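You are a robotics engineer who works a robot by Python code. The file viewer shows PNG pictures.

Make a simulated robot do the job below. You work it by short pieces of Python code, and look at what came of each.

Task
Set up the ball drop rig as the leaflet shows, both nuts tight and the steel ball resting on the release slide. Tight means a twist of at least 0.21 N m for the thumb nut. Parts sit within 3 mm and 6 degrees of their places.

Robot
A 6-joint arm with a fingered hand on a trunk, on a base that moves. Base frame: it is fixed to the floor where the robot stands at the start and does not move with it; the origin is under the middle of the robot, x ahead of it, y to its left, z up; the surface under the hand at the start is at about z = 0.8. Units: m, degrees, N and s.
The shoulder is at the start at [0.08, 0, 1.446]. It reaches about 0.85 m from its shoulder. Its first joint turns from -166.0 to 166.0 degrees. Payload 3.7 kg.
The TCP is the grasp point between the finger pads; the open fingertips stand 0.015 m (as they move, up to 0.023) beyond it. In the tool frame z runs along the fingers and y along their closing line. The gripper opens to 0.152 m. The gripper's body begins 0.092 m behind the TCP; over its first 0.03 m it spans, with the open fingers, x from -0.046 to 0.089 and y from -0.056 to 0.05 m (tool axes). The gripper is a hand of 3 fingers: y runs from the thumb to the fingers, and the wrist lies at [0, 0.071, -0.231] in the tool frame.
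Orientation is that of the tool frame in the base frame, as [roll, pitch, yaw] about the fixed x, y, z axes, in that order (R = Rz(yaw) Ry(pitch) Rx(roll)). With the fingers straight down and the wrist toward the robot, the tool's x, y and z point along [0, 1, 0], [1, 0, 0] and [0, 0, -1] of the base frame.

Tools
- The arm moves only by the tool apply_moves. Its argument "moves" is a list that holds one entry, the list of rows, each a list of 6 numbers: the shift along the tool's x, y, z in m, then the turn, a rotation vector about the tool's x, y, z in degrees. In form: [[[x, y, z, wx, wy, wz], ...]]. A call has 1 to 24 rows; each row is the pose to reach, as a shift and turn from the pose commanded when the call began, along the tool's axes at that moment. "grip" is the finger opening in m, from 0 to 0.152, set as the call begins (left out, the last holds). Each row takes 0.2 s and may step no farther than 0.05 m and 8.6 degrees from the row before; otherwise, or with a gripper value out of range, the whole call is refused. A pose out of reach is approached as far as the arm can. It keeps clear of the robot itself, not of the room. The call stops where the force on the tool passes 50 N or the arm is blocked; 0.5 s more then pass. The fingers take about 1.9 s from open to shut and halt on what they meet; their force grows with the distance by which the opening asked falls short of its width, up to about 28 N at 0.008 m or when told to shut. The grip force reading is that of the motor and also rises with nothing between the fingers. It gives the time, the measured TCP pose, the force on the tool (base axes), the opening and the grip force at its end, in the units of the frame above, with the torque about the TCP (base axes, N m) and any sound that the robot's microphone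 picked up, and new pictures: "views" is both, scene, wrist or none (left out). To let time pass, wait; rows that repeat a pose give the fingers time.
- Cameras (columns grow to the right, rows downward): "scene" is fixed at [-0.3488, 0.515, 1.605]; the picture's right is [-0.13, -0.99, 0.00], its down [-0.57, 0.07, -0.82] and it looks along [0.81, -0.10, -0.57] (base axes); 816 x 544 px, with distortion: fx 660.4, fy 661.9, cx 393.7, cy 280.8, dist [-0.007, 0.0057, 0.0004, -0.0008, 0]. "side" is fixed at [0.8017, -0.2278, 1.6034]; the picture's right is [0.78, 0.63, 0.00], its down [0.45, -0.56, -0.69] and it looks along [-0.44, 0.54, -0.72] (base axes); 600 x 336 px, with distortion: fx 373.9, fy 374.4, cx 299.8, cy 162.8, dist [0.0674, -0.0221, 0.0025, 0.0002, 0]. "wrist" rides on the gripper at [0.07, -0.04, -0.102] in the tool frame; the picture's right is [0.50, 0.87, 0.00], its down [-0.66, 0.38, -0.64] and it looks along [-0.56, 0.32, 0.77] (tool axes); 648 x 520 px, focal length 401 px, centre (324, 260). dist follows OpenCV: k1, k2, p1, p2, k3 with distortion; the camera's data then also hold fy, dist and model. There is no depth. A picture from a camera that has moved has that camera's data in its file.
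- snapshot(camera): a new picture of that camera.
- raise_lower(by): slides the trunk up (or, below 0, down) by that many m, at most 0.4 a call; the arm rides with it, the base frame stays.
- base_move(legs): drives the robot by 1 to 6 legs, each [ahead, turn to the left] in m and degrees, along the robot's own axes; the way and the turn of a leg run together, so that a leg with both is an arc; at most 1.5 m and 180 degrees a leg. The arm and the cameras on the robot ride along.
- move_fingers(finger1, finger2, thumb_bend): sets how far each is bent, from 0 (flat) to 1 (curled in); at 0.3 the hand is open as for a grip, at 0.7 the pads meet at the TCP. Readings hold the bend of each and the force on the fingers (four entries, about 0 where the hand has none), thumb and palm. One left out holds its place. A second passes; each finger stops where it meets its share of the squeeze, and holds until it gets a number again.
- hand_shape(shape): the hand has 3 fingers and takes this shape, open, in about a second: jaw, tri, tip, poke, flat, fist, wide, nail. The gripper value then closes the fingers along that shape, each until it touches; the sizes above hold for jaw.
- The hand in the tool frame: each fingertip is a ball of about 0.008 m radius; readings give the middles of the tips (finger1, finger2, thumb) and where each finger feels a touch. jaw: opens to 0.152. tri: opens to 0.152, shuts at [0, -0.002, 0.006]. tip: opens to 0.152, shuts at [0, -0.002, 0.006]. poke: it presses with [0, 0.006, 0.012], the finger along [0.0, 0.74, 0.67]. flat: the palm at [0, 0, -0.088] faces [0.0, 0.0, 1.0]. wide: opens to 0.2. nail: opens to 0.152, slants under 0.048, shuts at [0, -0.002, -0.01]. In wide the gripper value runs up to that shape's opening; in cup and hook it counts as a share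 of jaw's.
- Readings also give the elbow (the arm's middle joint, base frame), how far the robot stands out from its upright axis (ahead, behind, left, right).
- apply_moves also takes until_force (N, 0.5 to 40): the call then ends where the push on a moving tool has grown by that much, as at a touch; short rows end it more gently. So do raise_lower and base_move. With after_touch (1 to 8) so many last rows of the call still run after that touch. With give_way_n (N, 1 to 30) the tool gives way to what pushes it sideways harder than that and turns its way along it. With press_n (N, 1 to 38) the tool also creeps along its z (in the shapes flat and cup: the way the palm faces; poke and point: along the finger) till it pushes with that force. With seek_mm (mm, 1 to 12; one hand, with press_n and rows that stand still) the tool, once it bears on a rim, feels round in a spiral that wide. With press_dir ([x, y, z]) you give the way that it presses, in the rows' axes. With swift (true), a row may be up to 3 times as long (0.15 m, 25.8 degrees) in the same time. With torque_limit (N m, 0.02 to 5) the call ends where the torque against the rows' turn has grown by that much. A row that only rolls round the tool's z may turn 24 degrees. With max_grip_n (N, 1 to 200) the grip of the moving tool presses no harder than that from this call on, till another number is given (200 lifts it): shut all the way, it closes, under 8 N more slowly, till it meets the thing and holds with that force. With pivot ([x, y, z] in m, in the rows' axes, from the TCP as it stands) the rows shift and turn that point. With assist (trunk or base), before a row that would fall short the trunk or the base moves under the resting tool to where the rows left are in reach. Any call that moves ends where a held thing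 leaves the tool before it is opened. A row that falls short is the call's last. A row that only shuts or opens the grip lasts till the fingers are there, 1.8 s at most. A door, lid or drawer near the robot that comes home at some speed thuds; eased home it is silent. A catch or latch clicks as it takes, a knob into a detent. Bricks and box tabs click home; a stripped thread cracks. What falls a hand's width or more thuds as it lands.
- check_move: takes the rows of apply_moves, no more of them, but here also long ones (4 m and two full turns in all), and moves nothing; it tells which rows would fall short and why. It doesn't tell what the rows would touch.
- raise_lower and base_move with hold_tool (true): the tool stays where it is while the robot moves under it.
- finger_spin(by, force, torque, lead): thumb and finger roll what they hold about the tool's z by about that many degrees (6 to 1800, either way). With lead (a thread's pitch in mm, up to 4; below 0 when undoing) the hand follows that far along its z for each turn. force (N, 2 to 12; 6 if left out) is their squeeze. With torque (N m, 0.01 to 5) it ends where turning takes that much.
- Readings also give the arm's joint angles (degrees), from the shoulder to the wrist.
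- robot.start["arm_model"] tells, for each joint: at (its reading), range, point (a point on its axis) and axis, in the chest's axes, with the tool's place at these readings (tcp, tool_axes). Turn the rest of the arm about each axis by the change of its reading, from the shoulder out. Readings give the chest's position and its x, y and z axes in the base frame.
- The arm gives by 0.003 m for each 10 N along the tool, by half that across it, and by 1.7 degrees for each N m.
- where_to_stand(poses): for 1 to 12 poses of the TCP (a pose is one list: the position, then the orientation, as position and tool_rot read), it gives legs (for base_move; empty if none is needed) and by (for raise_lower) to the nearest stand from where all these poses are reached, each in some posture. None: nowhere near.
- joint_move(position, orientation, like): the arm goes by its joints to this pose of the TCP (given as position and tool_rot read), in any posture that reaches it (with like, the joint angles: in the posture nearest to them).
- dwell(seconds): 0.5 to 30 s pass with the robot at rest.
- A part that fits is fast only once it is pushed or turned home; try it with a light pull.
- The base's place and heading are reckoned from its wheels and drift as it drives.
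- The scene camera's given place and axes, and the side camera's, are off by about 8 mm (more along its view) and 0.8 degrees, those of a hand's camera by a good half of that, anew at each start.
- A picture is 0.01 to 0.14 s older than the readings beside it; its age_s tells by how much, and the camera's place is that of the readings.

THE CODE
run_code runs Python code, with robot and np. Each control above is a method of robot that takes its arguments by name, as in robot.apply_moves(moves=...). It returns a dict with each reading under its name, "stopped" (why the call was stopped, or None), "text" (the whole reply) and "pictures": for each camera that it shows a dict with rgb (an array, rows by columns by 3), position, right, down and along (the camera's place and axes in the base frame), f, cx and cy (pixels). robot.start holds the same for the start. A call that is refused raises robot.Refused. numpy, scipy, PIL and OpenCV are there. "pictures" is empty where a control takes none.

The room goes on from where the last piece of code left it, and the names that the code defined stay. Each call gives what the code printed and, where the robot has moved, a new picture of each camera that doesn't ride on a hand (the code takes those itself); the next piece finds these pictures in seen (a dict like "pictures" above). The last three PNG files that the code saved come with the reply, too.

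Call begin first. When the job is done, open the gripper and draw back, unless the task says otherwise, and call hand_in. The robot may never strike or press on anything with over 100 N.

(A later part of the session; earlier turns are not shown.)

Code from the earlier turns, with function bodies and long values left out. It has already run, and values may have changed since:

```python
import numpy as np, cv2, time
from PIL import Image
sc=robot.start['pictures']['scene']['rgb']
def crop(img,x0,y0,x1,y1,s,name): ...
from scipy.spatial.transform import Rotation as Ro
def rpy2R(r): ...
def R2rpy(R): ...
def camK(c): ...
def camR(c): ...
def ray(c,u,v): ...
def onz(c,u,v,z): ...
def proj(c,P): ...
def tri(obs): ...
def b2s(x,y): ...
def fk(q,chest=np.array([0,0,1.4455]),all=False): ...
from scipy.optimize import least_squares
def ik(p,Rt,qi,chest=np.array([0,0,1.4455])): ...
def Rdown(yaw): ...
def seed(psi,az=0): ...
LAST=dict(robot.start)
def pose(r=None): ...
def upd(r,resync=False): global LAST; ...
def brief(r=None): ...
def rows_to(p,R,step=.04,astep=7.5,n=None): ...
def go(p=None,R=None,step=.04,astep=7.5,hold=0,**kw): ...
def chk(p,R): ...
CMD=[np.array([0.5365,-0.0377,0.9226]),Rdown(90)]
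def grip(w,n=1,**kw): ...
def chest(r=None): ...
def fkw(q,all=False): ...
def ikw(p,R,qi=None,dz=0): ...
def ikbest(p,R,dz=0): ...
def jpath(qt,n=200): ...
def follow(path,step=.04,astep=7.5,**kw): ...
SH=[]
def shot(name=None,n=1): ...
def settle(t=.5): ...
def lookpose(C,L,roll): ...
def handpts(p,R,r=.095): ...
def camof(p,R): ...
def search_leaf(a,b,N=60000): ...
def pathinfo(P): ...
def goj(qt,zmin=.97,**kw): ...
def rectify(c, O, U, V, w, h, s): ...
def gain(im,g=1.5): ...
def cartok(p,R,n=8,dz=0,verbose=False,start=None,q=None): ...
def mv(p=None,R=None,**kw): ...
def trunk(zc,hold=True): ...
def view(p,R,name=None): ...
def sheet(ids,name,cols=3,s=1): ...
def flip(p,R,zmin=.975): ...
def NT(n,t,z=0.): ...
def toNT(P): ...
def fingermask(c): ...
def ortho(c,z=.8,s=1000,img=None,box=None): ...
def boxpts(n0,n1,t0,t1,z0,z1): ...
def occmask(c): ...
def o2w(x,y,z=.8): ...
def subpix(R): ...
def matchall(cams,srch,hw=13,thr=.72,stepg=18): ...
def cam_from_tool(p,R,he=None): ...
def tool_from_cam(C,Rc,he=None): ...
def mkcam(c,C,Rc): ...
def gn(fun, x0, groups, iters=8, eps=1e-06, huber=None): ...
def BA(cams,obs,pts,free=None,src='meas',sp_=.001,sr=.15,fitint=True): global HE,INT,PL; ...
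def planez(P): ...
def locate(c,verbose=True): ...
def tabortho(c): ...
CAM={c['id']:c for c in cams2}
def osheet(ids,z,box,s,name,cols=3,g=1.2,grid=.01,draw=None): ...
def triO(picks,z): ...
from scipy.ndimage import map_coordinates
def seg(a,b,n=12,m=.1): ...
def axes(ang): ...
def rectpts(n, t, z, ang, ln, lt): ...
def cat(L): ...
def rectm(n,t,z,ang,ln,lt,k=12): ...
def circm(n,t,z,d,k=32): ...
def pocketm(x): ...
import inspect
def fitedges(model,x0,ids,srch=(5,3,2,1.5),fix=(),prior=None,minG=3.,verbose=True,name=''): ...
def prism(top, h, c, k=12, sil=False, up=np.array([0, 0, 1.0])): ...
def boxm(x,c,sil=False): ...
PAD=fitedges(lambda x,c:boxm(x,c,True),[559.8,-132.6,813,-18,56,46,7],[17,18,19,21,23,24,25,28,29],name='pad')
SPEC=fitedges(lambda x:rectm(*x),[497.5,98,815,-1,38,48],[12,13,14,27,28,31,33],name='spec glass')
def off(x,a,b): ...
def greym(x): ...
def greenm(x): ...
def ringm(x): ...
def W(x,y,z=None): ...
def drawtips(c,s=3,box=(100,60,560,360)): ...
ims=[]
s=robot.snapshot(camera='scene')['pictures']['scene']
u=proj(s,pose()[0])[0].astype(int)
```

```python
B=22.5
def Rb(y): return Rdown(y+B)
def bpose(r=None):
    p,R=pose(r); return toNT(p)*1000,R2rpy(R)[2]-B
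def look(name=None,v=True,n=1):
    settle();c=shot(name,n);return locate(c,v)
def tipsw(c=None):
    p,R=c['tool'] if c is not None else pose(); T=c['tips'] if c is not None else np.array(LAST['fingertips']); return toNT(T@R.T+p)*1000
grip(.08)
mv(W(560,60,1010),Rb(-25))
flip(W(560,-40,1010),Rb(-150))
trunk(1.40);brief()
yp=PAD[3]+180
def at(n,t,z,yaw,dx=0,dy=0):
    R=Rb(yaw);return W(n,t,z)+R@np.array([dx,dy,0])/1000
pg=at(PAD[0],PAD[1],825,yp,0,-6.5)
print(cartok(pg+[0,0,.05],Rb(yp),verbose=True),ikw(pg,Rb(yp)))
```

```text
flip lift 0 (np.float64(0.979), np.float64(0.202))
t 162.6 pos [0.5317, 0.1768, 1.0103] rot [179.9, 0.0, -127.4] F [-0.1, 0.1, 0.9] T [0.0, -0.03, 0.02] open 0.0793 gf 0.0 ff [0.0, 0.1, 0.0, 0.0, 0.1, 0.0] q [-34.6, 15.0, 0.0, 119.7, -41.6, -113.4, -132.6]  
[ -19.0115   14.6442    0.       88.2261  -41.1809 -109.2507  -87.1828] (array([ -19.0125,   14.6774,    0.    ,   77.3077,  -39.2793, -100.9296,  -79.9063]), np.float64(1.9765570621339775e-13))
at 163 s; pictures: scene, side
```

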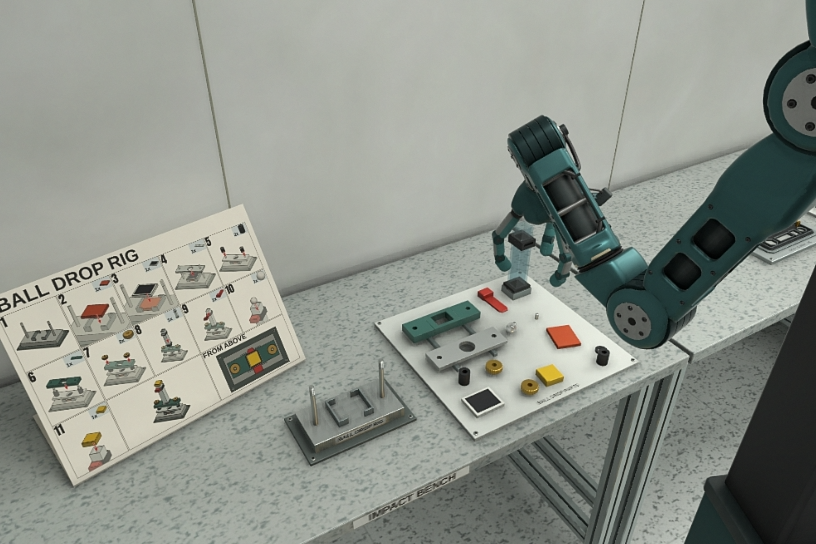

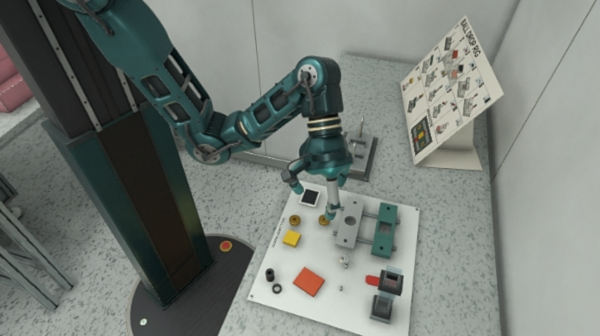

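```python
def fine(p,R,tol=.0007,it=3,**kw):
    p=np.array(p,float)
    # go by the measured pose, so that the command's drift drops out
    for k in range(it):
        mp,mR=pose();d=p-mp;dR=R@mR.T
        if k>0 and np.linalg.norm(d)<tol and np.degrees(Ro.from_matrix(dR).magnitude())<.25: break
        r=go(CMD[0]+d,dR@CMD[1],hold=1,**kw)
        if r['stopped']: print('STOP',r['stopped']);break
    mp,mR=pose();print('fine err',np.round(toNT(mp-p)*1000,1),np.round(np.degrees(Ro.from_matrix(mR@R.T).as_rotvec()),2))
mv(W(560,-100,930),Rb(-165),step=.03)
mv(pg+[0,0,.03],Rb(yp),step=.025)
fine(pg+[0,0,.025],Rb(yp))
c=look('a.png');print(tipsw(c))
x=fitedges(lambda x,c:boxm(x,c,True),PAD,[c],fix=(4,5,6),name='pad')
```

```text
fine err [0.8 1.1 0. ] [-0.21  0.18  0.06]
id 40 n 110 px 0.03 true-meas [ 0.15  0.09  0.26  0.   -0.   -0.03] true-cmd [-0.3  0.4  0.1]
[[ 526.1388 -102.531   844.031 ]
 [ 606.2218 -128.5365  843.338 ]
 [ 543.0174 -183.5488  844.2315]]
numpy/_core/fromnumeric.py:3860: RuntimeWarning: Mean of empty slice.
  return _methods._mean(a, axis=axis, dtype=dtype,
numpy/_core/_methods.py:144: RuntimeWarning: invalid value encountered in scalar divide
  ret = ret.dtype.type(ret / rcount)
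pad [ 559.79 -133.    815.5   -18.36   56.08   46.18    5.49] n [0] med px nan
at 168 s; pictures: scene, side, a.png
```

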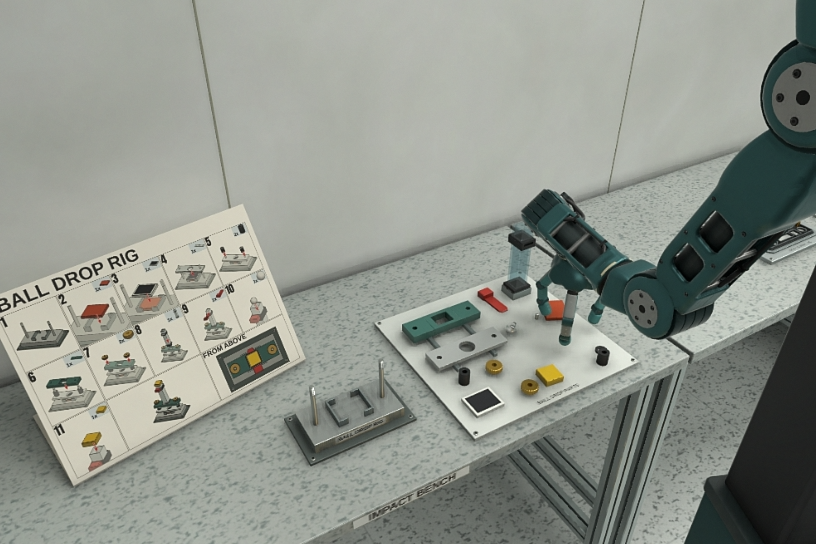

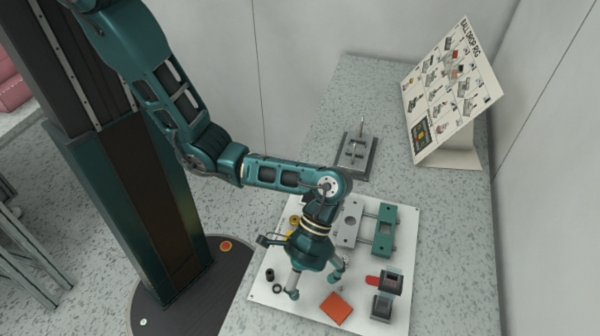

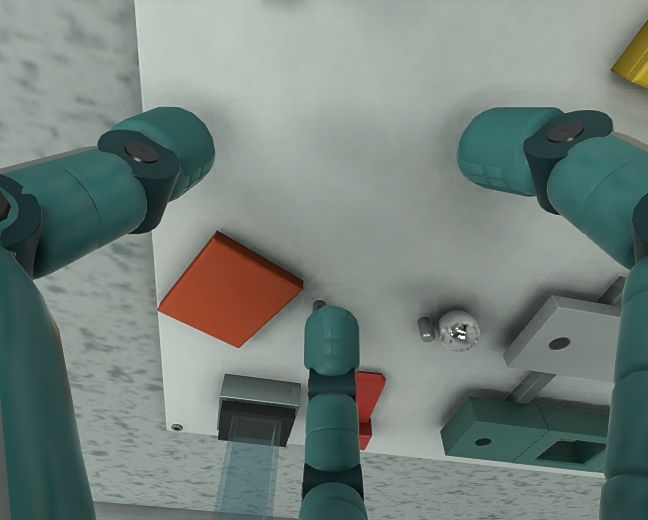

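```python
print(LAST['text'])
for uv in [(217,231),(304,281),(239,348),(157,310)]: print(toNT(onz(c,*uv,.8155))*1000)
sA=seen['scene']['rgb'];dA=seen['side']['rgb']
crop(np.hstack([sc[210:480,270:650],sA[210:480,270:650]]),0,0,760,270,2.5,'b.png')
grip(.152)
mv(W(565,-135,900),Rb(-185),step=.02);c1=look('a.png')
mv(W(575,-120,930),Rb(-160),step=.02);c2=look('c.png')
```

```text
time: 168.3
position: [0.5693, 0.0861, 0.8499]
tool_rot: [-179.8, -0.2, -175.8]
wrist_force: [0.8, -0.7, 0.6]
mean force: [0.17, -0.14, -0.5]
wrist_torque: [-0.01, -0.01, 0.01]
opening: 0.0793
grasp_force: 0.1
shape: tri
bend: [0.49, 0.49, 0.49]
finger forces: [0.1, 0.1, 0.1, 0.1, 0.0, 0.1]
fingertips: [[0.0425, 0.0236, 0.0062], [-0.0417, 0.0241, 0.0066], [0.001, -0.048, 0.0061]]
joint angles: [-19.2, 14.7, 0.0, 82.7, -40.3, -105.4, -83.5]
elbow: [0.3152, 0.0727, 1.0819]
trunk travel left (down, up): [-0.761, 0.079]
robot x, y, heading: [0.1226, 0.0323, -0.1]
stands out: [0.52, 0.268, 0.304, 0.304]
chest position: [0.121, 0.0319, 1.4029]
chest axes: [[1.0, -0.0031, -0.0001], [0.0031, 1.0, -0.0001], [0.0001, 0.0001, 1.0]]
[ 591.7922 -179.174   815.5   ]
[ 611.6311 -139.7113  815.5   ]
[ 666.7042 -164.8984  815.5   ]
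[ 645.6683 -205.8452  815.5   ]
id 41 n 141 px 0.026 true-meas [-0.12 -0.43  0.94  0.08  0.   -0.07] true-cmd [-0.5  0.4 -0.2]
id 42 n 184 px 0.019 true-meas [ 0.41 -0.45  1.    0.08  0.03 -0.11] true-cmd [ 0.9  0.5 -1.4]
at 173 s; pictures: scene, side, b.png, a.png, c.png
```

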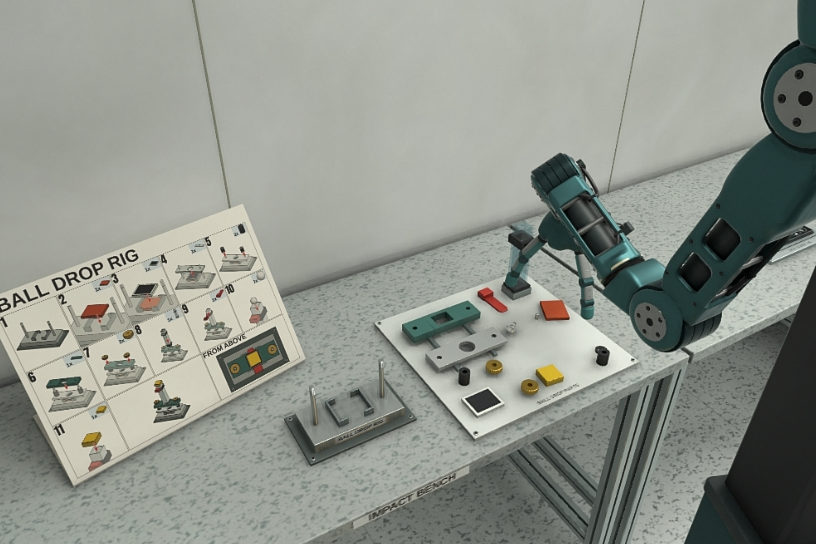

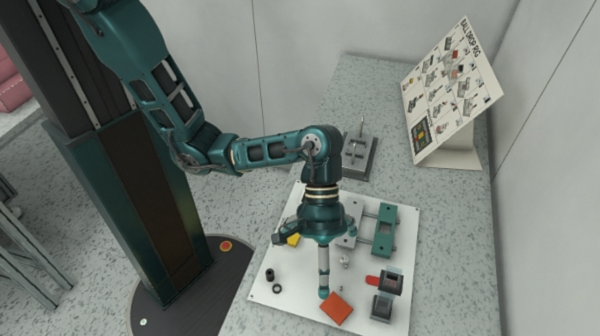

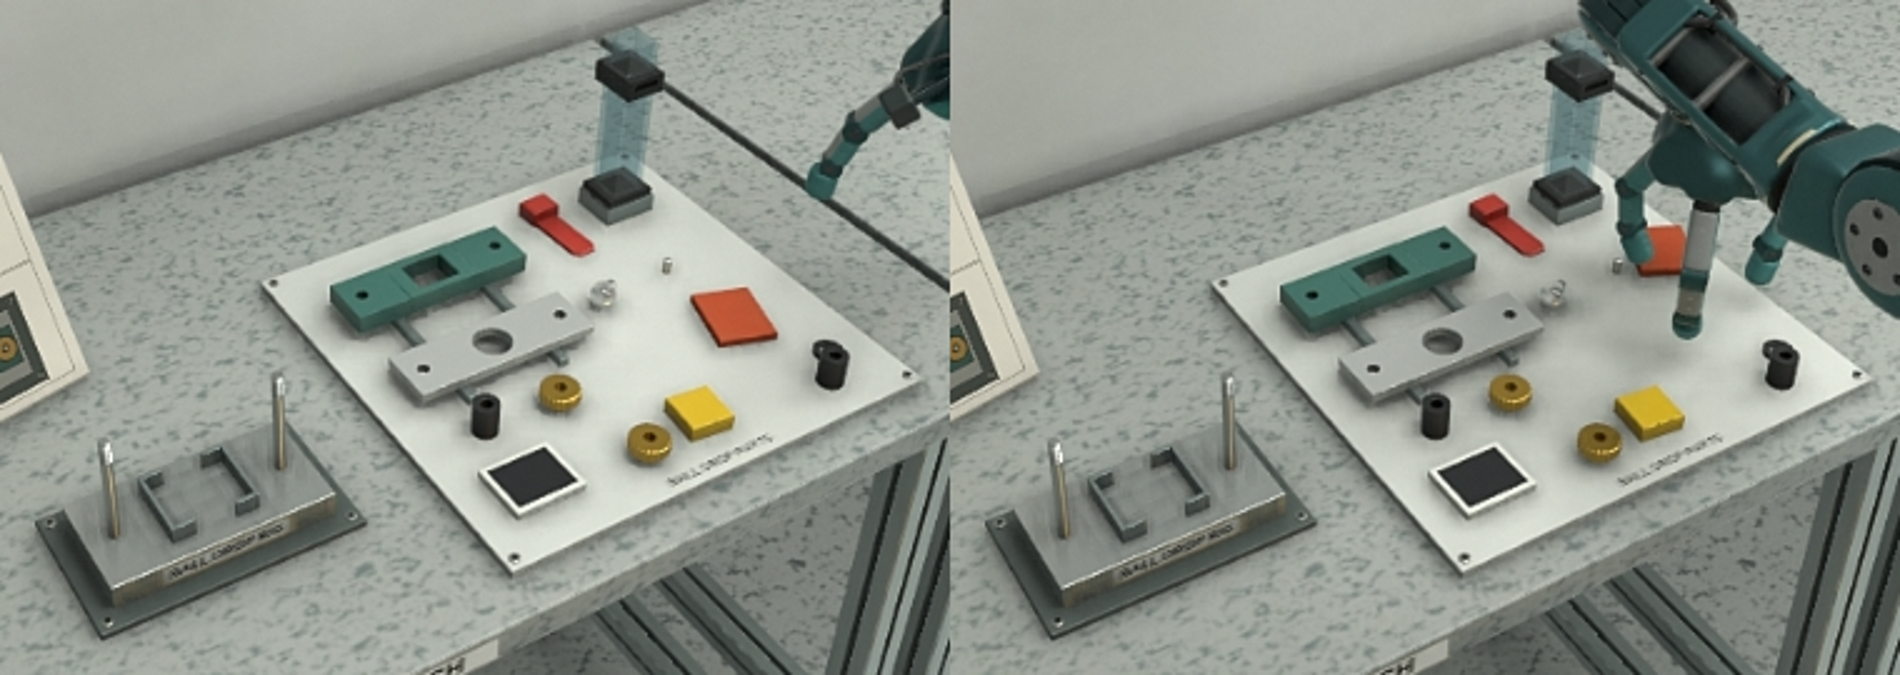

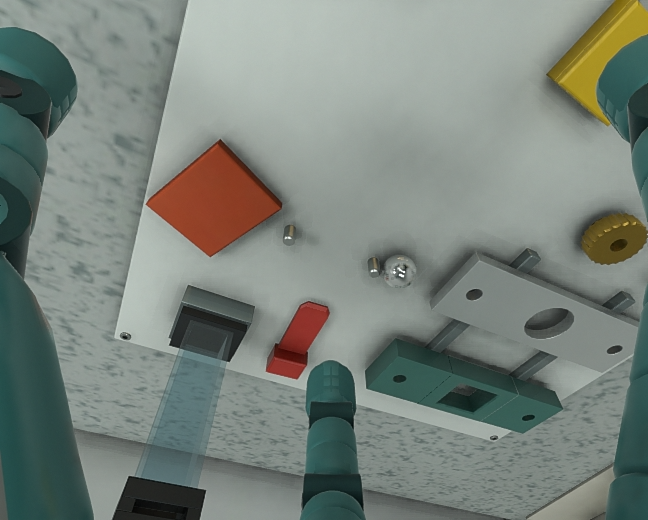

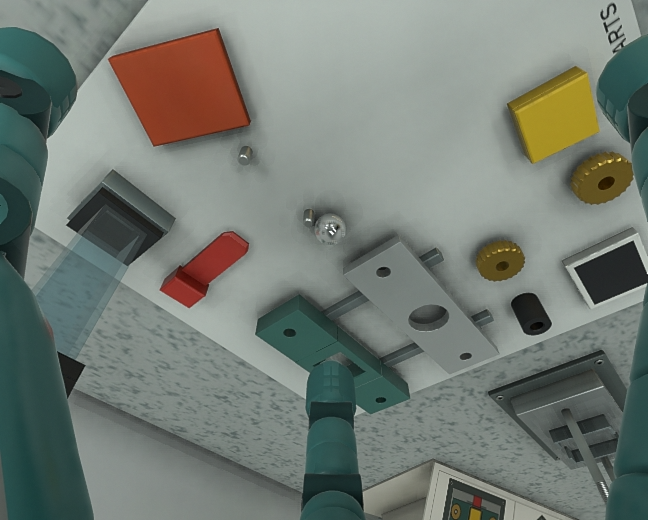

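```python
PAD0=PAD.copy()
PAD=fitedges(lambda x,c:boxm(x,c,True),[629,-172.4,815,-25.4,56,46,6],[40,41,42],name='pad')
def crops(L,name,cols=3,g=1.3):
    ims=[]
    for c,(x0,y0,w_,h_),s in L:
        c=CAM[c] if np.isscalar(c) else c
        x0=int(x0);y0=int(y0);src=cv2.copyMakeBorder(c['rgb'],300,300,300,300,cv2.BORDER_CONSTANT)
        im=cv2.resize(gain(src[y0+300:y0+300+h_,x0+300:x0+300+w_],g),None,fx=s,fy=s,interpolation=cv2.INTER_CUBIC)
        for u in range((x0//20+1)*20,x0+w_,20): X=int((u-x0+.5)*s);cv2.line(im,(X,0),(X,6),(255,255,0),1);cv2.putText(im,str(u),(X-12,18),0,.4,(255,255,0),1)
        for v in range((y0//20+1)*20,y0+h_,20): Y=int((v-y0+.5)*s);cv2.line(im,(0,Y),(6,Y),(255,255,0),1);cv2.putText(im,str(v),(8,Y+4),0,.4,(255,255,0),1)
        ims.append(im)
    while len(ims)%cols: ims.append(ims[0]*0)
    Image.fromarray(np.vstack([np.hstack(ims[i:i+cols]) for i in range(0,len(ims),cols)])).save(name)
osheet([1,19,20,21],.95,(.68,.78,-.20,-.10),7000,'a.png',cols=2,g=1.8)
osheet([17,19,20,21,41,42],.826,(.685,.765,-.19,-.105),7000,'b.png',cols=3,g=1.8)
```

```text
pad [ 631.04 -172.75  815.82  -27.27   55.85   45.96    6.26] n [48, 48, 48] med px 0.06
at 173 s; pictures: a.png, b.png
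```

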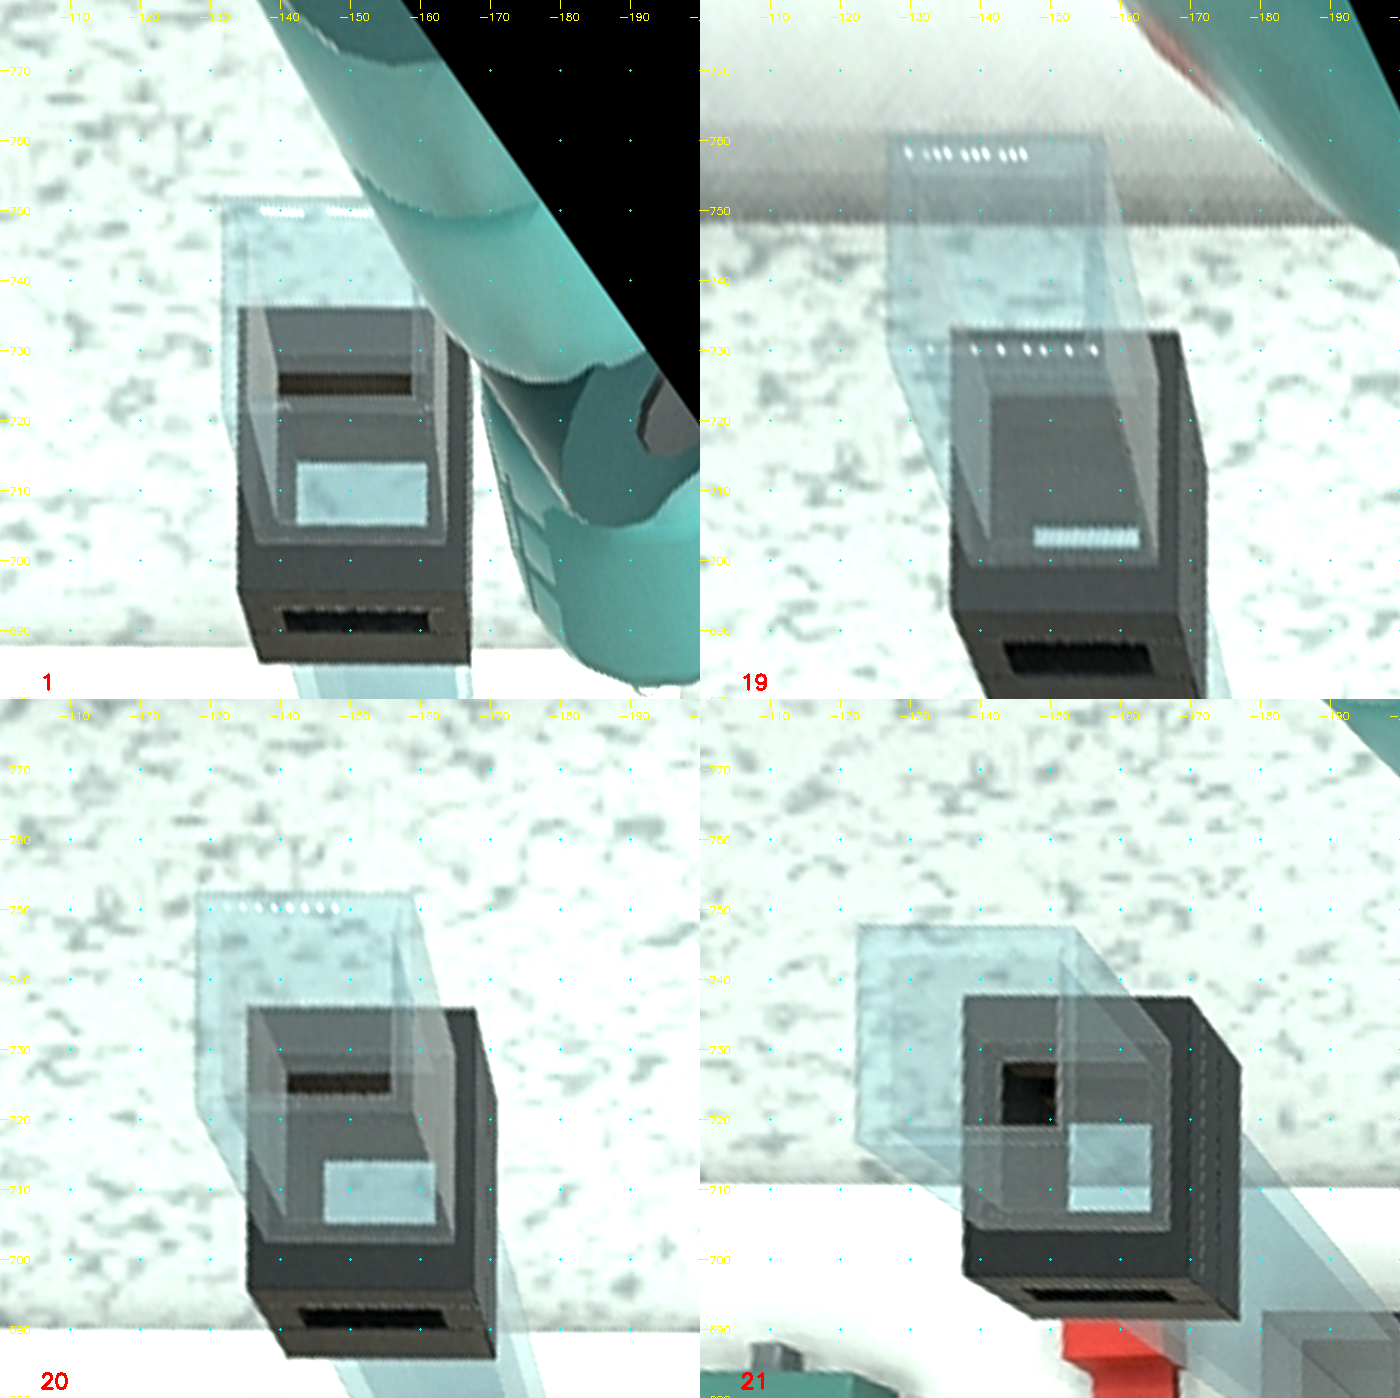

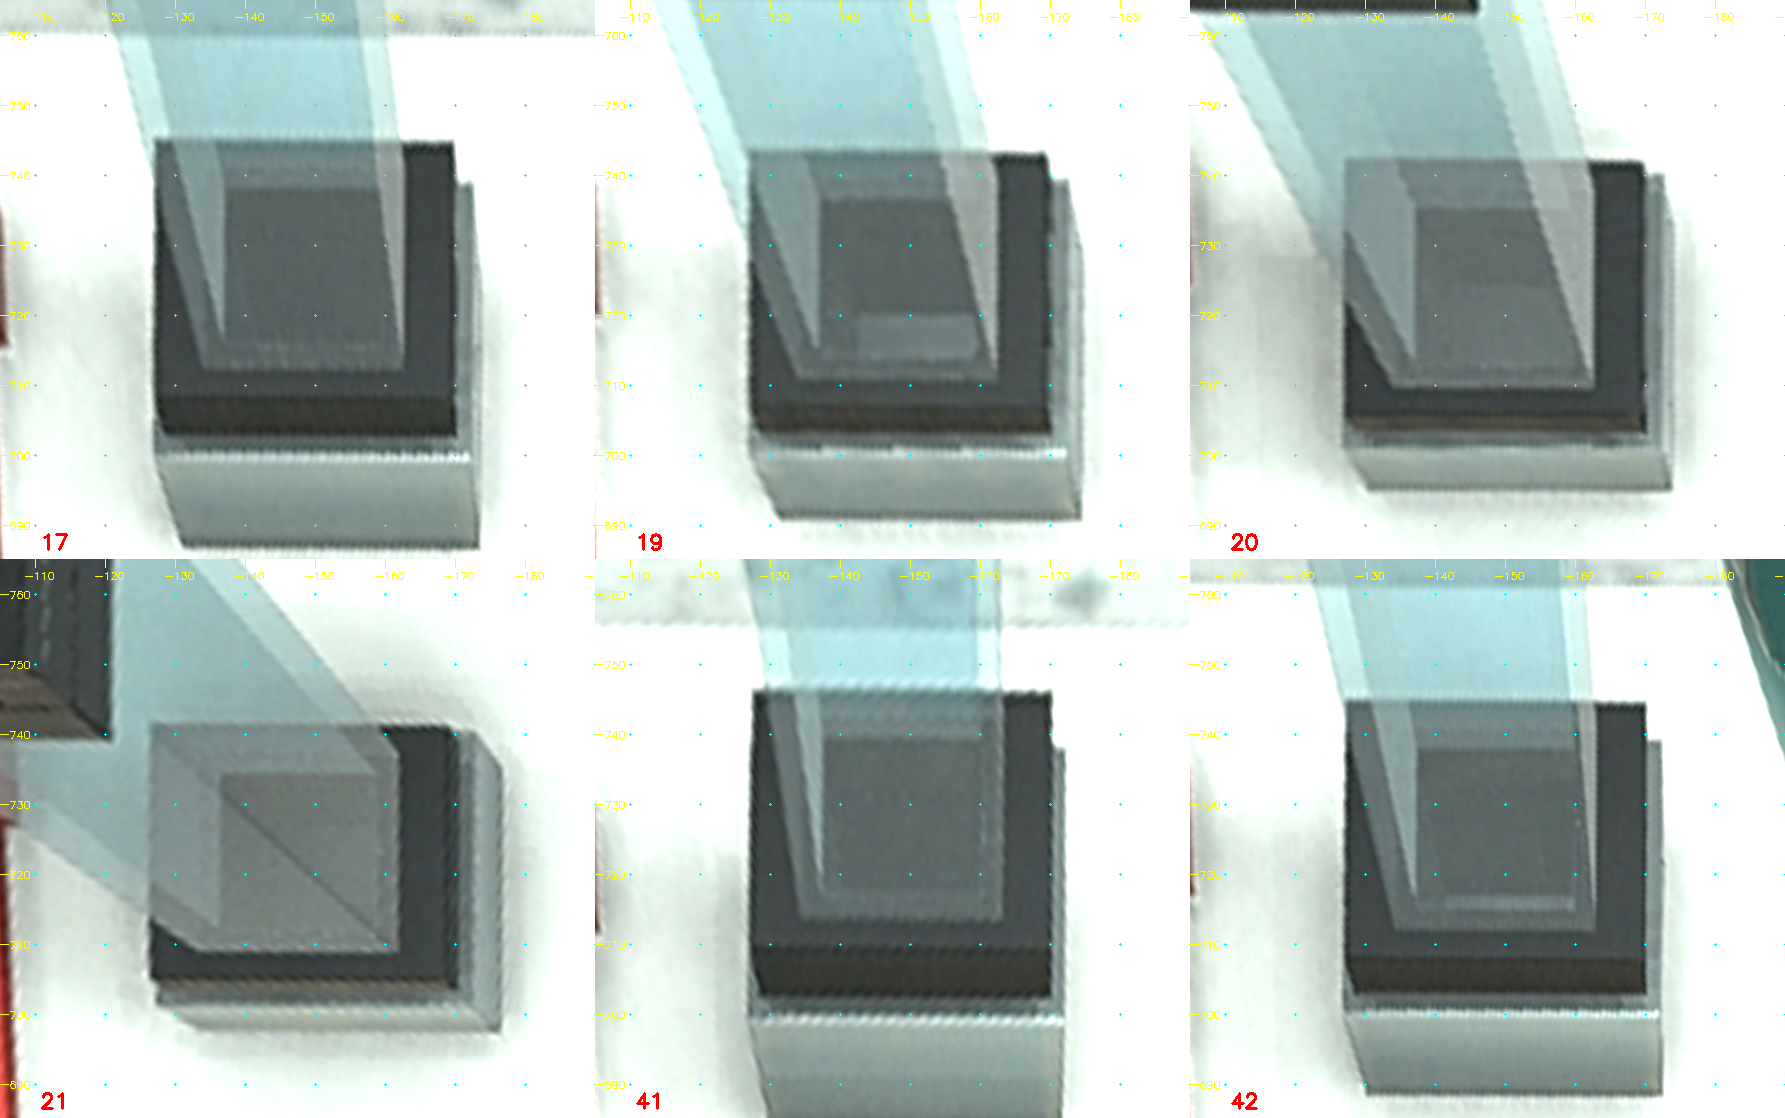

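```python
print(triO([(1,736.2,-133.8),(19,733,-135.8),(20,736,-135.2),(21,737.6,-137.6)],.95))
print('top',triO([(1,752,-131.5),(19,760.8,-126.7),(20,752.3,-127.8),(21,747.6,-122.5)],.95))
h0=triO([(1,736.2,-133.8),(19,733,-135.8),(20,736,-135.2),(21,737.6,-137.6)],.95)[0]
HEAD=fitedges(lambda x,c:boxm(x,c,True),[h0[0]-21.3,h0[1]-17,h0[2],-.3,42.5,34.5,14],[0,1,19,20,21],name='head')
FLG=fitedges(lambda x:rectm(*x),[722.5,-148.5,829,-.3,36,42],[17,19,20,21,41,42],srch=(2,1.5),name='flange')
a1=PAD[3]+90   # direction of the single finger
yp=a1+150-360
def atdir(n,t,z,ang,d): return W(n+d*np.cos(np.radians(ang)),t+d*np.sin(np.radians(ang)),z)
pg=atdir(PAD[0],PAD[1],825,a1,6.5);print(yp,toNT(pg)*1000)
grip(.08)
mv(W(590,-160,900),Rb(yp),step=.02)
mv(pg+[0,0,.03],Rb(yp),step=.015);fine(pg+[0,0,.025],Rb(yp));brief()
c=look('a.png');print(tipsw(c))
x=fitedges(lambda x,c:boxm(x,c,True),PAD,[c],fix=(4,5,6),name='pad')
```

```text
(array([ 742.6401, -132.3657,  942.6946]), [[-0.0, -0.2], [0.2, -0.1], [-0.1, -0.1], [-0.1, 0.3]])
top (array([ 735.7354, -135.2534,  966.624 ]), [[0.1, -0.2], [0.2, -0.1], [-0.2, -0.1], [-0.2, 0.4]])
head [ 721.64 -149.27  942.83   -0.37   41.78   33.85   16.88] n [48, 47, 48, 48, 48] med px 0.07
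flange [ 721.57 -149.34  830.92   -0.37   35.88   42.14] n [48, 48, 45, 38, 48, 48] med px 0.14
-147.2671234876041 [ 634.0203 -166.9766  825.    ]
fine err [ 0.7 -1.8  2.9] [ 0.44 -0.06 -0.23]
t 178.9 pos [0.651, 0.087, 0.8529] rot [179.8, 0.4, -125.0] F [0.2, -0.4, -0.4] T [0.01, -0.01, -0.01] open 0.0796 gf 0.0 ff [0.0, 0.1, 0.0, 0.0, 0.0, 0.0] q [-13.6, 17.9, 0.0, 78.3, -30.4, -70.0, -127.7]  
id 43 few matches 2
[[ 586.5663 -171.3785  846.6894]
 [ 656.2403 -126.4662  847.7691]
 [ 660.8996 -209.6641  847.5302]]
pad [ 631.39 -173.02  817.24  -27.08   55.85   45.96    6.26] n [48] med px 0.09
at 179 s; pictures: scene, side, a.png
```

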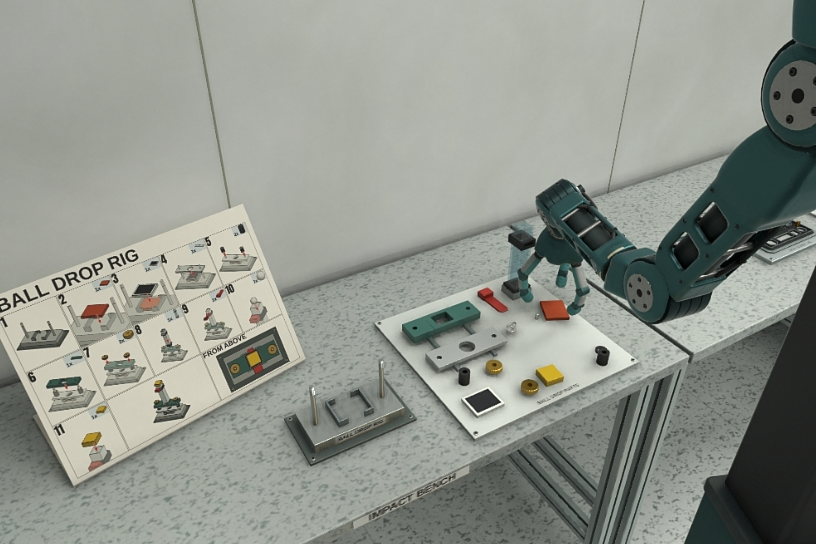

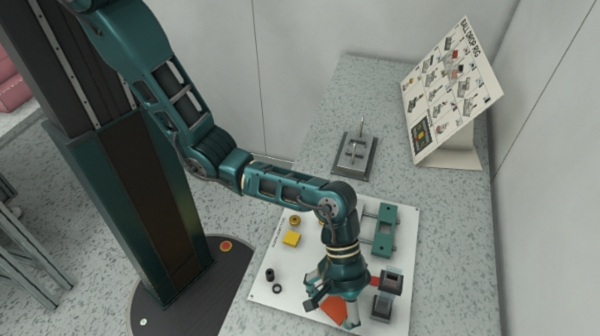

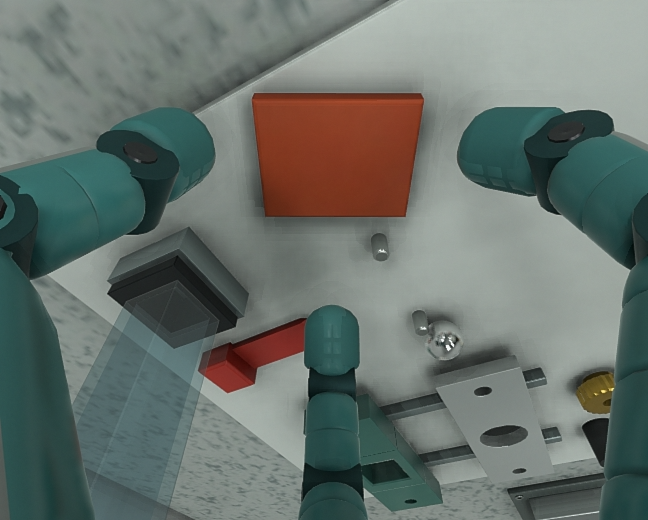

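```python
def relpad():
    c=shot();cc=mkcam(c,*cam_from_tool(*c['meas']));x=fitedges(lambda x,c:boxm(x,c,True),PAD,[cc],fix=(4,5,6),verbose=False,srch=(6,3,1.5))
    SH.pop()
    return toNT(c['meas'][0])*1000-(x[:3]-PAD[:3])
p0=CMD[0].copy()
for d in [(0,0,0),(0,0,0),(1,0,0),(2,0,0),(3,0,0),(2,0,0),(1,0,0),(0,0,0),(-1,0,0),(0,0,0),(0,1,0),(0,2,0),(0,3,0),(0,2,0),(0,1,0),(0,0,0),(0,0,1),(0,0,2),(0,0,3),(0,0,2),(0,0,1),(0,0,0)]:
    go(p0+W(*d));m1=toNT(pose()[0]-p0)*1000;settle()
    print(d,'meas0',np.round(m1,1),'meas',np.round(toNT(pose()[0]-p0)*1000,1),'true',np.round(relpad()-toNT(p0)*1000,1),LAST['tool_rot'],LAST['joint angles'])
```

```text
(0, 0, 0) meas0 [0.9 0.5 0.8] meas [0.9 0.6 0.8] true [ 0.4  0.7 -0.7] [179.8, 0.4, -124.9] [-13.6, 17.9, 0.0, 78.3, -30.4, -70.0, -127.7]
(0, 0, 0) meas0 [0.9 0.7 0.8] meas [0.9 0.7 0.8] true [ 0.5  0.9 -0.6] [179.8, 0.4, -124.9] [-13.6, 17.9, 0.0, 78.3, -30.4, -70.0, -127.7]
(1, 0, 0) meas0 [ 0.4  0.8 -0.8] meas [ 0.5  0.7 -0.7] true [ 1.4  0.3 -0.5] [179.8, 0.4, -124.9] [-13.6, 18.1, 0.0, 78.0, -30.4, -69.9, -127.6]
(2, 0, 0) meas0 [ 0.5  0.7 -0.8] meas [ 0.5  0.7 -0.8] true [ 1.4  0.3 -0.7] [179.8, 0.4, -124.9] [-13.6, 18.1, 0.0, 78.0, -30.4, -69.9, -127.6]
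(3, 0, 0) meas0 [ 2.9  0.  -0.9] meas [ 3.1 -0.  -0.7] true [ 3.3  0.5 -0.3] [179.8, 0.4, -124.9] [-13.6, 18.4, 0.0, 77.6, -30.4, -69.8, -127.5]
(2, 0, 0) meas0 [1.8 0.7 0.6] meas [1.8 0.7 0.4] true [ 2.1  1.2 -0.4] [179.8, 0.4, -124.9] [-13.7, 18.2, 0.0, 77.9, -30.4, -70.0, -127.5]
(1, 0, 0) meas0 [ 0.6  1.  -0.1] meas [ 0.5  0.9 -0.3] true [ 0.8  0.8 -0.4] [179.8, 0.4, -124.9] [-13.6, 17.9, 0.0, 78.3, -30.4, -70.0, -127.7]
(0, 0, 0) meas0 [-0.2  1.1 -1. ] meas [-0.3  1.2 -1.1] true [-0.2  1.3 -0.5] [179.8, 0.4, -124.9] [-13.7, 17.8, 0.0, 78.5, -30.4, -70.1, -127.7]
(-1, 0, 0) meas0 [-2.   0.4 -1.2] meas [-2.   0.5 -1.2] true [-1.1  1.8 -0.6] [179.8, 0.4, -124.9] [-13.7, 17.6, 0.0, 78.8, -30.4, -70.2, -127.7]
(0, 0, 0) meas0 [ 0.4  0.9 -2.8] meas [ 0.4  0.9 -2.7] true [-0.1  1.2 -1.3] [179.8, 0.4, -124.9] [-13.7, 17.8, 0.0, 78.3, -30.4, -69.9, -127.5]
(0, 1, 0) meas0 [-0.2  2.1 -0.6] meas [ 0.1  1.9 -0.5] true [-0.4  2.  -1. ] [179.8, 0.4, -124.9] [-13.8, 17.7, 0.0, 78.5, -30.4, -70.1, -127.5]
(0, 2, 0) meas0 [ 0.8  2.9 -0.9] meas [ 0.9  2.9 -0.8] true [ 0.4  3.  -1.1] [179.8, 0.4, -124.9] [-13.9, 17.8, 0.0, 78.3, -30.5, -70.1, -127.4]
(0, 3, 0) meas0 [ 0.8  3.  -0.8] meas [ 0.8  3.  -0.9] true [ 0.3  3.1 -1.1] [179.8, 0.4, -124.9] [-13.9, 17.8, 0.0, 78.3, -30.5, -70.1, -127.4]
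(0, 2, 0) meas0 [ 0.8  3.  -0.9] meas [ 0.8  3.  -0.9] true [ 0.3  3.1 -1.1] [179.8, 0.4, -124.9] [-13.9, 17.8, 0.0, 78.3, -30.5, -70.1, -127.4]
(0, 1, 0) meas0 [-0.7  2.2 -0.8] meas [-0.9  2.1 -0.8] true [-0.1  2.2 -1.1] [179.8, 0.4, -124.9] [-13.8, 17.7, 0.0, 78.4, -30.4, -70.1, -127.5]
(0, 0, 0) meas0 [-1.1  1.5 -1.8] meas [-1.2  1.4 -1.8] true [-0.7  1.2 -1.2] [179.8, 0.4, -124.9] [-13.7, 17.7, 0.0, 78.5, -30.4, -70.0, -127.6]
(0, 0, 1) meas0 [-0.1  1.3 -0.5] meas [-0.1  1.3 -0.5] true [-0.7  1.3  0.2] [179.8, 0.4, -124.9] [-13.7, 17.7, 0.0, 78.8, -30.3, -70.3, -127.8]
(0, 0, 2) meas0 [0.1 1.  2.5] meas [-0.1  1.1  2.4] true [-0.1  1.2  1.7] [179.8, 0.4, -124.9] [-13.6, 17.8, 0.0, 79.0, -30.3, -70.5, -128.0]
(0, 0, 3) meas0 [0.2 1.  4.3] meas [0.2 1.  4.3] true [-0.1  1.1  2.5] [179.8, 0.4, -124.9] [-13.6, 17.8, 0.0, 79.2, -30.2, -70.7, -128.1]
(0, 0, 2) meas0 [-0.7  0.3  1. ] meas [-0.8  0.3  0.9] true [-0.7  0.2  1.4] [179.8, 0.4, -124.9] [-13.5, 17.7, 0.0, 79.0, -30.2, -70.4, -128.1]
(0, 0, 1) meas0 [-0.8  0.3  0.9] meas [-0.7  0.2  0.9] true [-0.6  0.2  1.5] [179.8, 0.4, -124.9] [-13.5, 17.7, 0.0, 79.0, -30.2, -70.4, -128.1]
(0, 0, 0) meas0 [-0.4 -0.8  0.4] meas [-0.3 -0.8  0.5] true [-0.4  0.4  0.2] [179.8, 0.4, -124.9] [-13.5, 17.7, 0.0, 78.8, -30.3, -70.2, -127.9]
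at 200 s; pictures: scene, side
```

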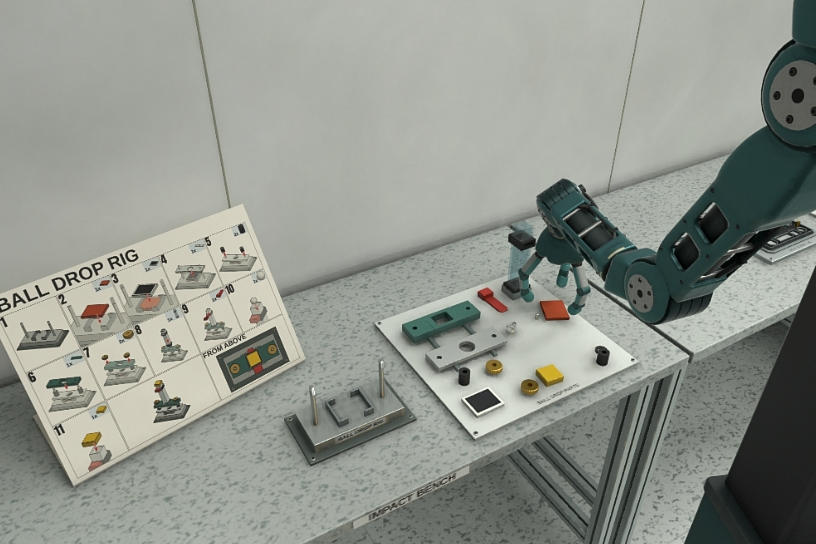

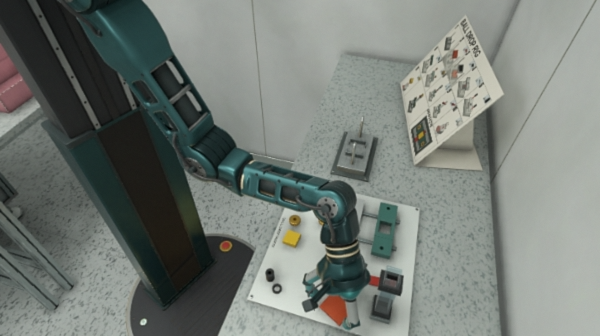

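```python
tp=relpad();print(tp,toNT(pg)*1000)
d=toNT(pg)*1000-tp
go(CMD[0]+W(d[0],d[1],-15));print(relpad());brief()
r=go(CMD[0]+[0,0,-.018],step=.002,until_force=2.0);brief();print(r['text'])
print(relpad());shot('a.png')
```

```text
[ 633.4074 -169.0489  852.3334] [ 634.0203 -166.9766  825.    ]
[ 633.7301 -167.367   837.5793]
t 201.1 pos [0.6502, 0.0884, 0.8377] rot [179.8, 0.4, -124.9] F [-0.2, 0.8, 0.2] T [0.01, -0.02, -0.02] open 0.0796 gf 0.1 ff [0.0, 0.1, 0.0, 0.0, 0.0, 0.0] q [-13.8, 17.9, 0.0, 75.4, -31.0, -67.6, -125.9]  
t 203.3 pos [0.6495, 0.0879, 0.8241] rot [179.8, 0.3, -125.0] F [0.1, -0.4, 1.1] T [-0.05, 0.01, -0.01] open 0.0796 gf 0.1 ff [0.7, 0.0, 0.0, 0.0, 0.0, 0.0] q [-13.9, 18.1, 0.0, 72.0, -31.8, -65.0, -124.1] STOP stopped in row 9: the force on the tool changed by as much as was asked; the commanded pose now lies on the row's line, as far along as the tool got
time: 203.3
position: [0.6495, 0.0879, 0.8241]
tool_rot: [179.8, 0.3, -125.0]
wrist_force: [0.1, -0.4, 1.1]
wrist_torque: [-0.05, 0.01, -0.01]
opening: 0.0796
grasp_force: 0.1
shape: tri
bend: [0.49, 0.49, 0.49]
finger forces: [0.7, 0.0, 0.0, 0.0, 0.0, 0.0]
fingertips: [[0.0421, 0.0238, 0.0061], [-0.0408, 0.0241, 0.0056], [0.0001, -0.0485, 0.0053]]
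touch: [[0.0442, 0.021, 0.0156], -, -]
joint angles: [-13.9, 18.1, 0.0, 72.0, -31.8, -65.0, -124.1]
elbow: [0.3359, 0.0617, 1.0903]
joints allow a turn about the tool's z of: [80.0, -30.0]
trunk travel left (down, up): [-0.763, 0.077]
robot x, y, heading: [0.1226, 0.0323, -0.1]
stands out: [0.6, 0.268, 0.304, 0.304]
chest position: [0.1209, 0.0318, 1.4029]
chest axes: [[1.0, -0.0031, 0.0], [0.0031, 1.0, 0.0], [0.0, 0.0, 1.0]]
stopped in row 9: the force on the tool changed by as much as was asked; the commanded pose now lies on the row's line, as far along as the tool got
[ 633.2397 -166.9544  823.9584]
at 203 s; pictures: scene, side, a.png
```

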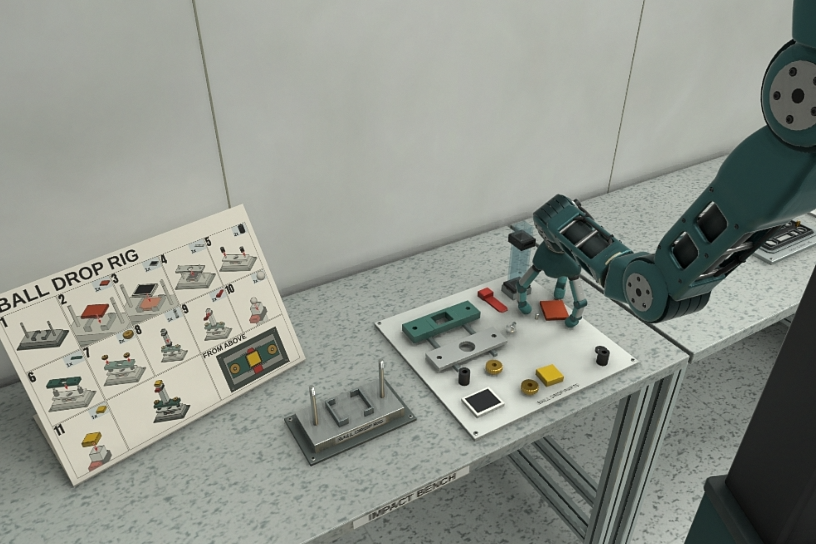

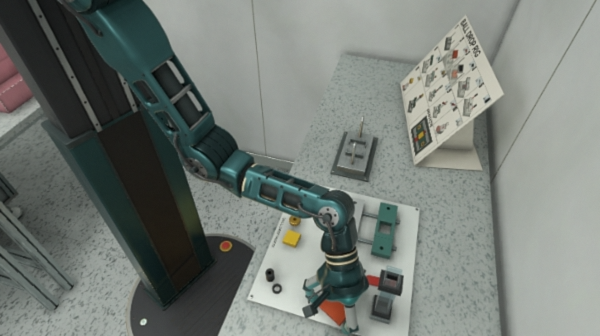

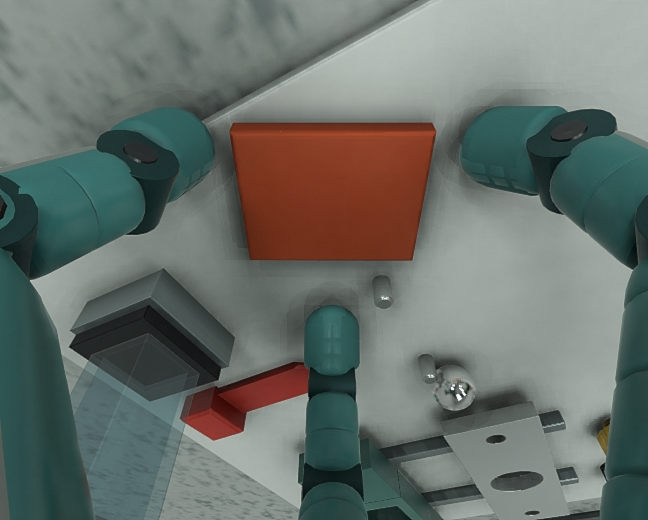

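```python
def feel(r=None):
    r=r or LAST
    print('t',r['time'],'bp',np.round(bpose(r)[0],1),round(bpose(r)[1],1),'F',r.get('mean force',r['wrist_force']),'T',r['wrist_torque'],'open',r['opening'],'gf',r['grasp_force'],'ff',r['finger forces'][:2]+r['finger forces'][4:],'\n   tips',np.round(np.array(r['fingertips'])*1000,1).tolist(),'touch',r.get('touch'),r['stopped'] or '',r.get('sound',''))
r=grip(0.0,6,max_grip_n=8);feel();print(r['text'][-300:]);settle();feel();shot('a.png')
```

```text
t 205.6 bp [ 634.  -167.2  824.3] -147.4 F [-0.12, 0.06, 0.77] T [0.01, 0.02, 0.02] open 0.0552 gf 7.2 ff [0.9, 0.8, 0.2, 0.1] 
   tips [[36.4, 21.5, 6.5], [-20.0, 11.7, 6.4], [0.4, -38.7, 6.1]] touch [[0.0362, 0.0167, 0.0115], [-0.0145, 0.0076, 0.0089], None]  
a turn about the tool's z of: [80.0, -30.0]
trunk travel left (down, up): [-0.763, 0.077]
robot x, y, heading: [0.1226, 0.0323, -0.1]
stands out: [0.597, 0.268, 0.304, 0.304]
chest position: [0.1208, 0.0319, 1.4029]
chest axes: [[1.0, -0.0031, 0.0001], [0.0031, 1.0, -0.0001], [-0.0001, 0.0001, 1.0]]
t 206.2 bp [ 634.  -167.2  824.2] -147.5 F [0.09, 0.58, 0.41] T [-0.03, 0.01, -0.02] open 0.0541 gf 4.7 ff [3.7, 2.5, 3.4, 0.0] 
   tips [[35.3, 19.8, 6.0], [-19.6, 11.1, 4.8], [-0.1, -37.4, 5.9]] touch [[0.0323, 0.0151, 0.0092], [-0.0135, 0.008, 0.0086], [0.0025, -0.0321, 0.0086]]
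at 206 s; pictures: scene, side, a.png
```

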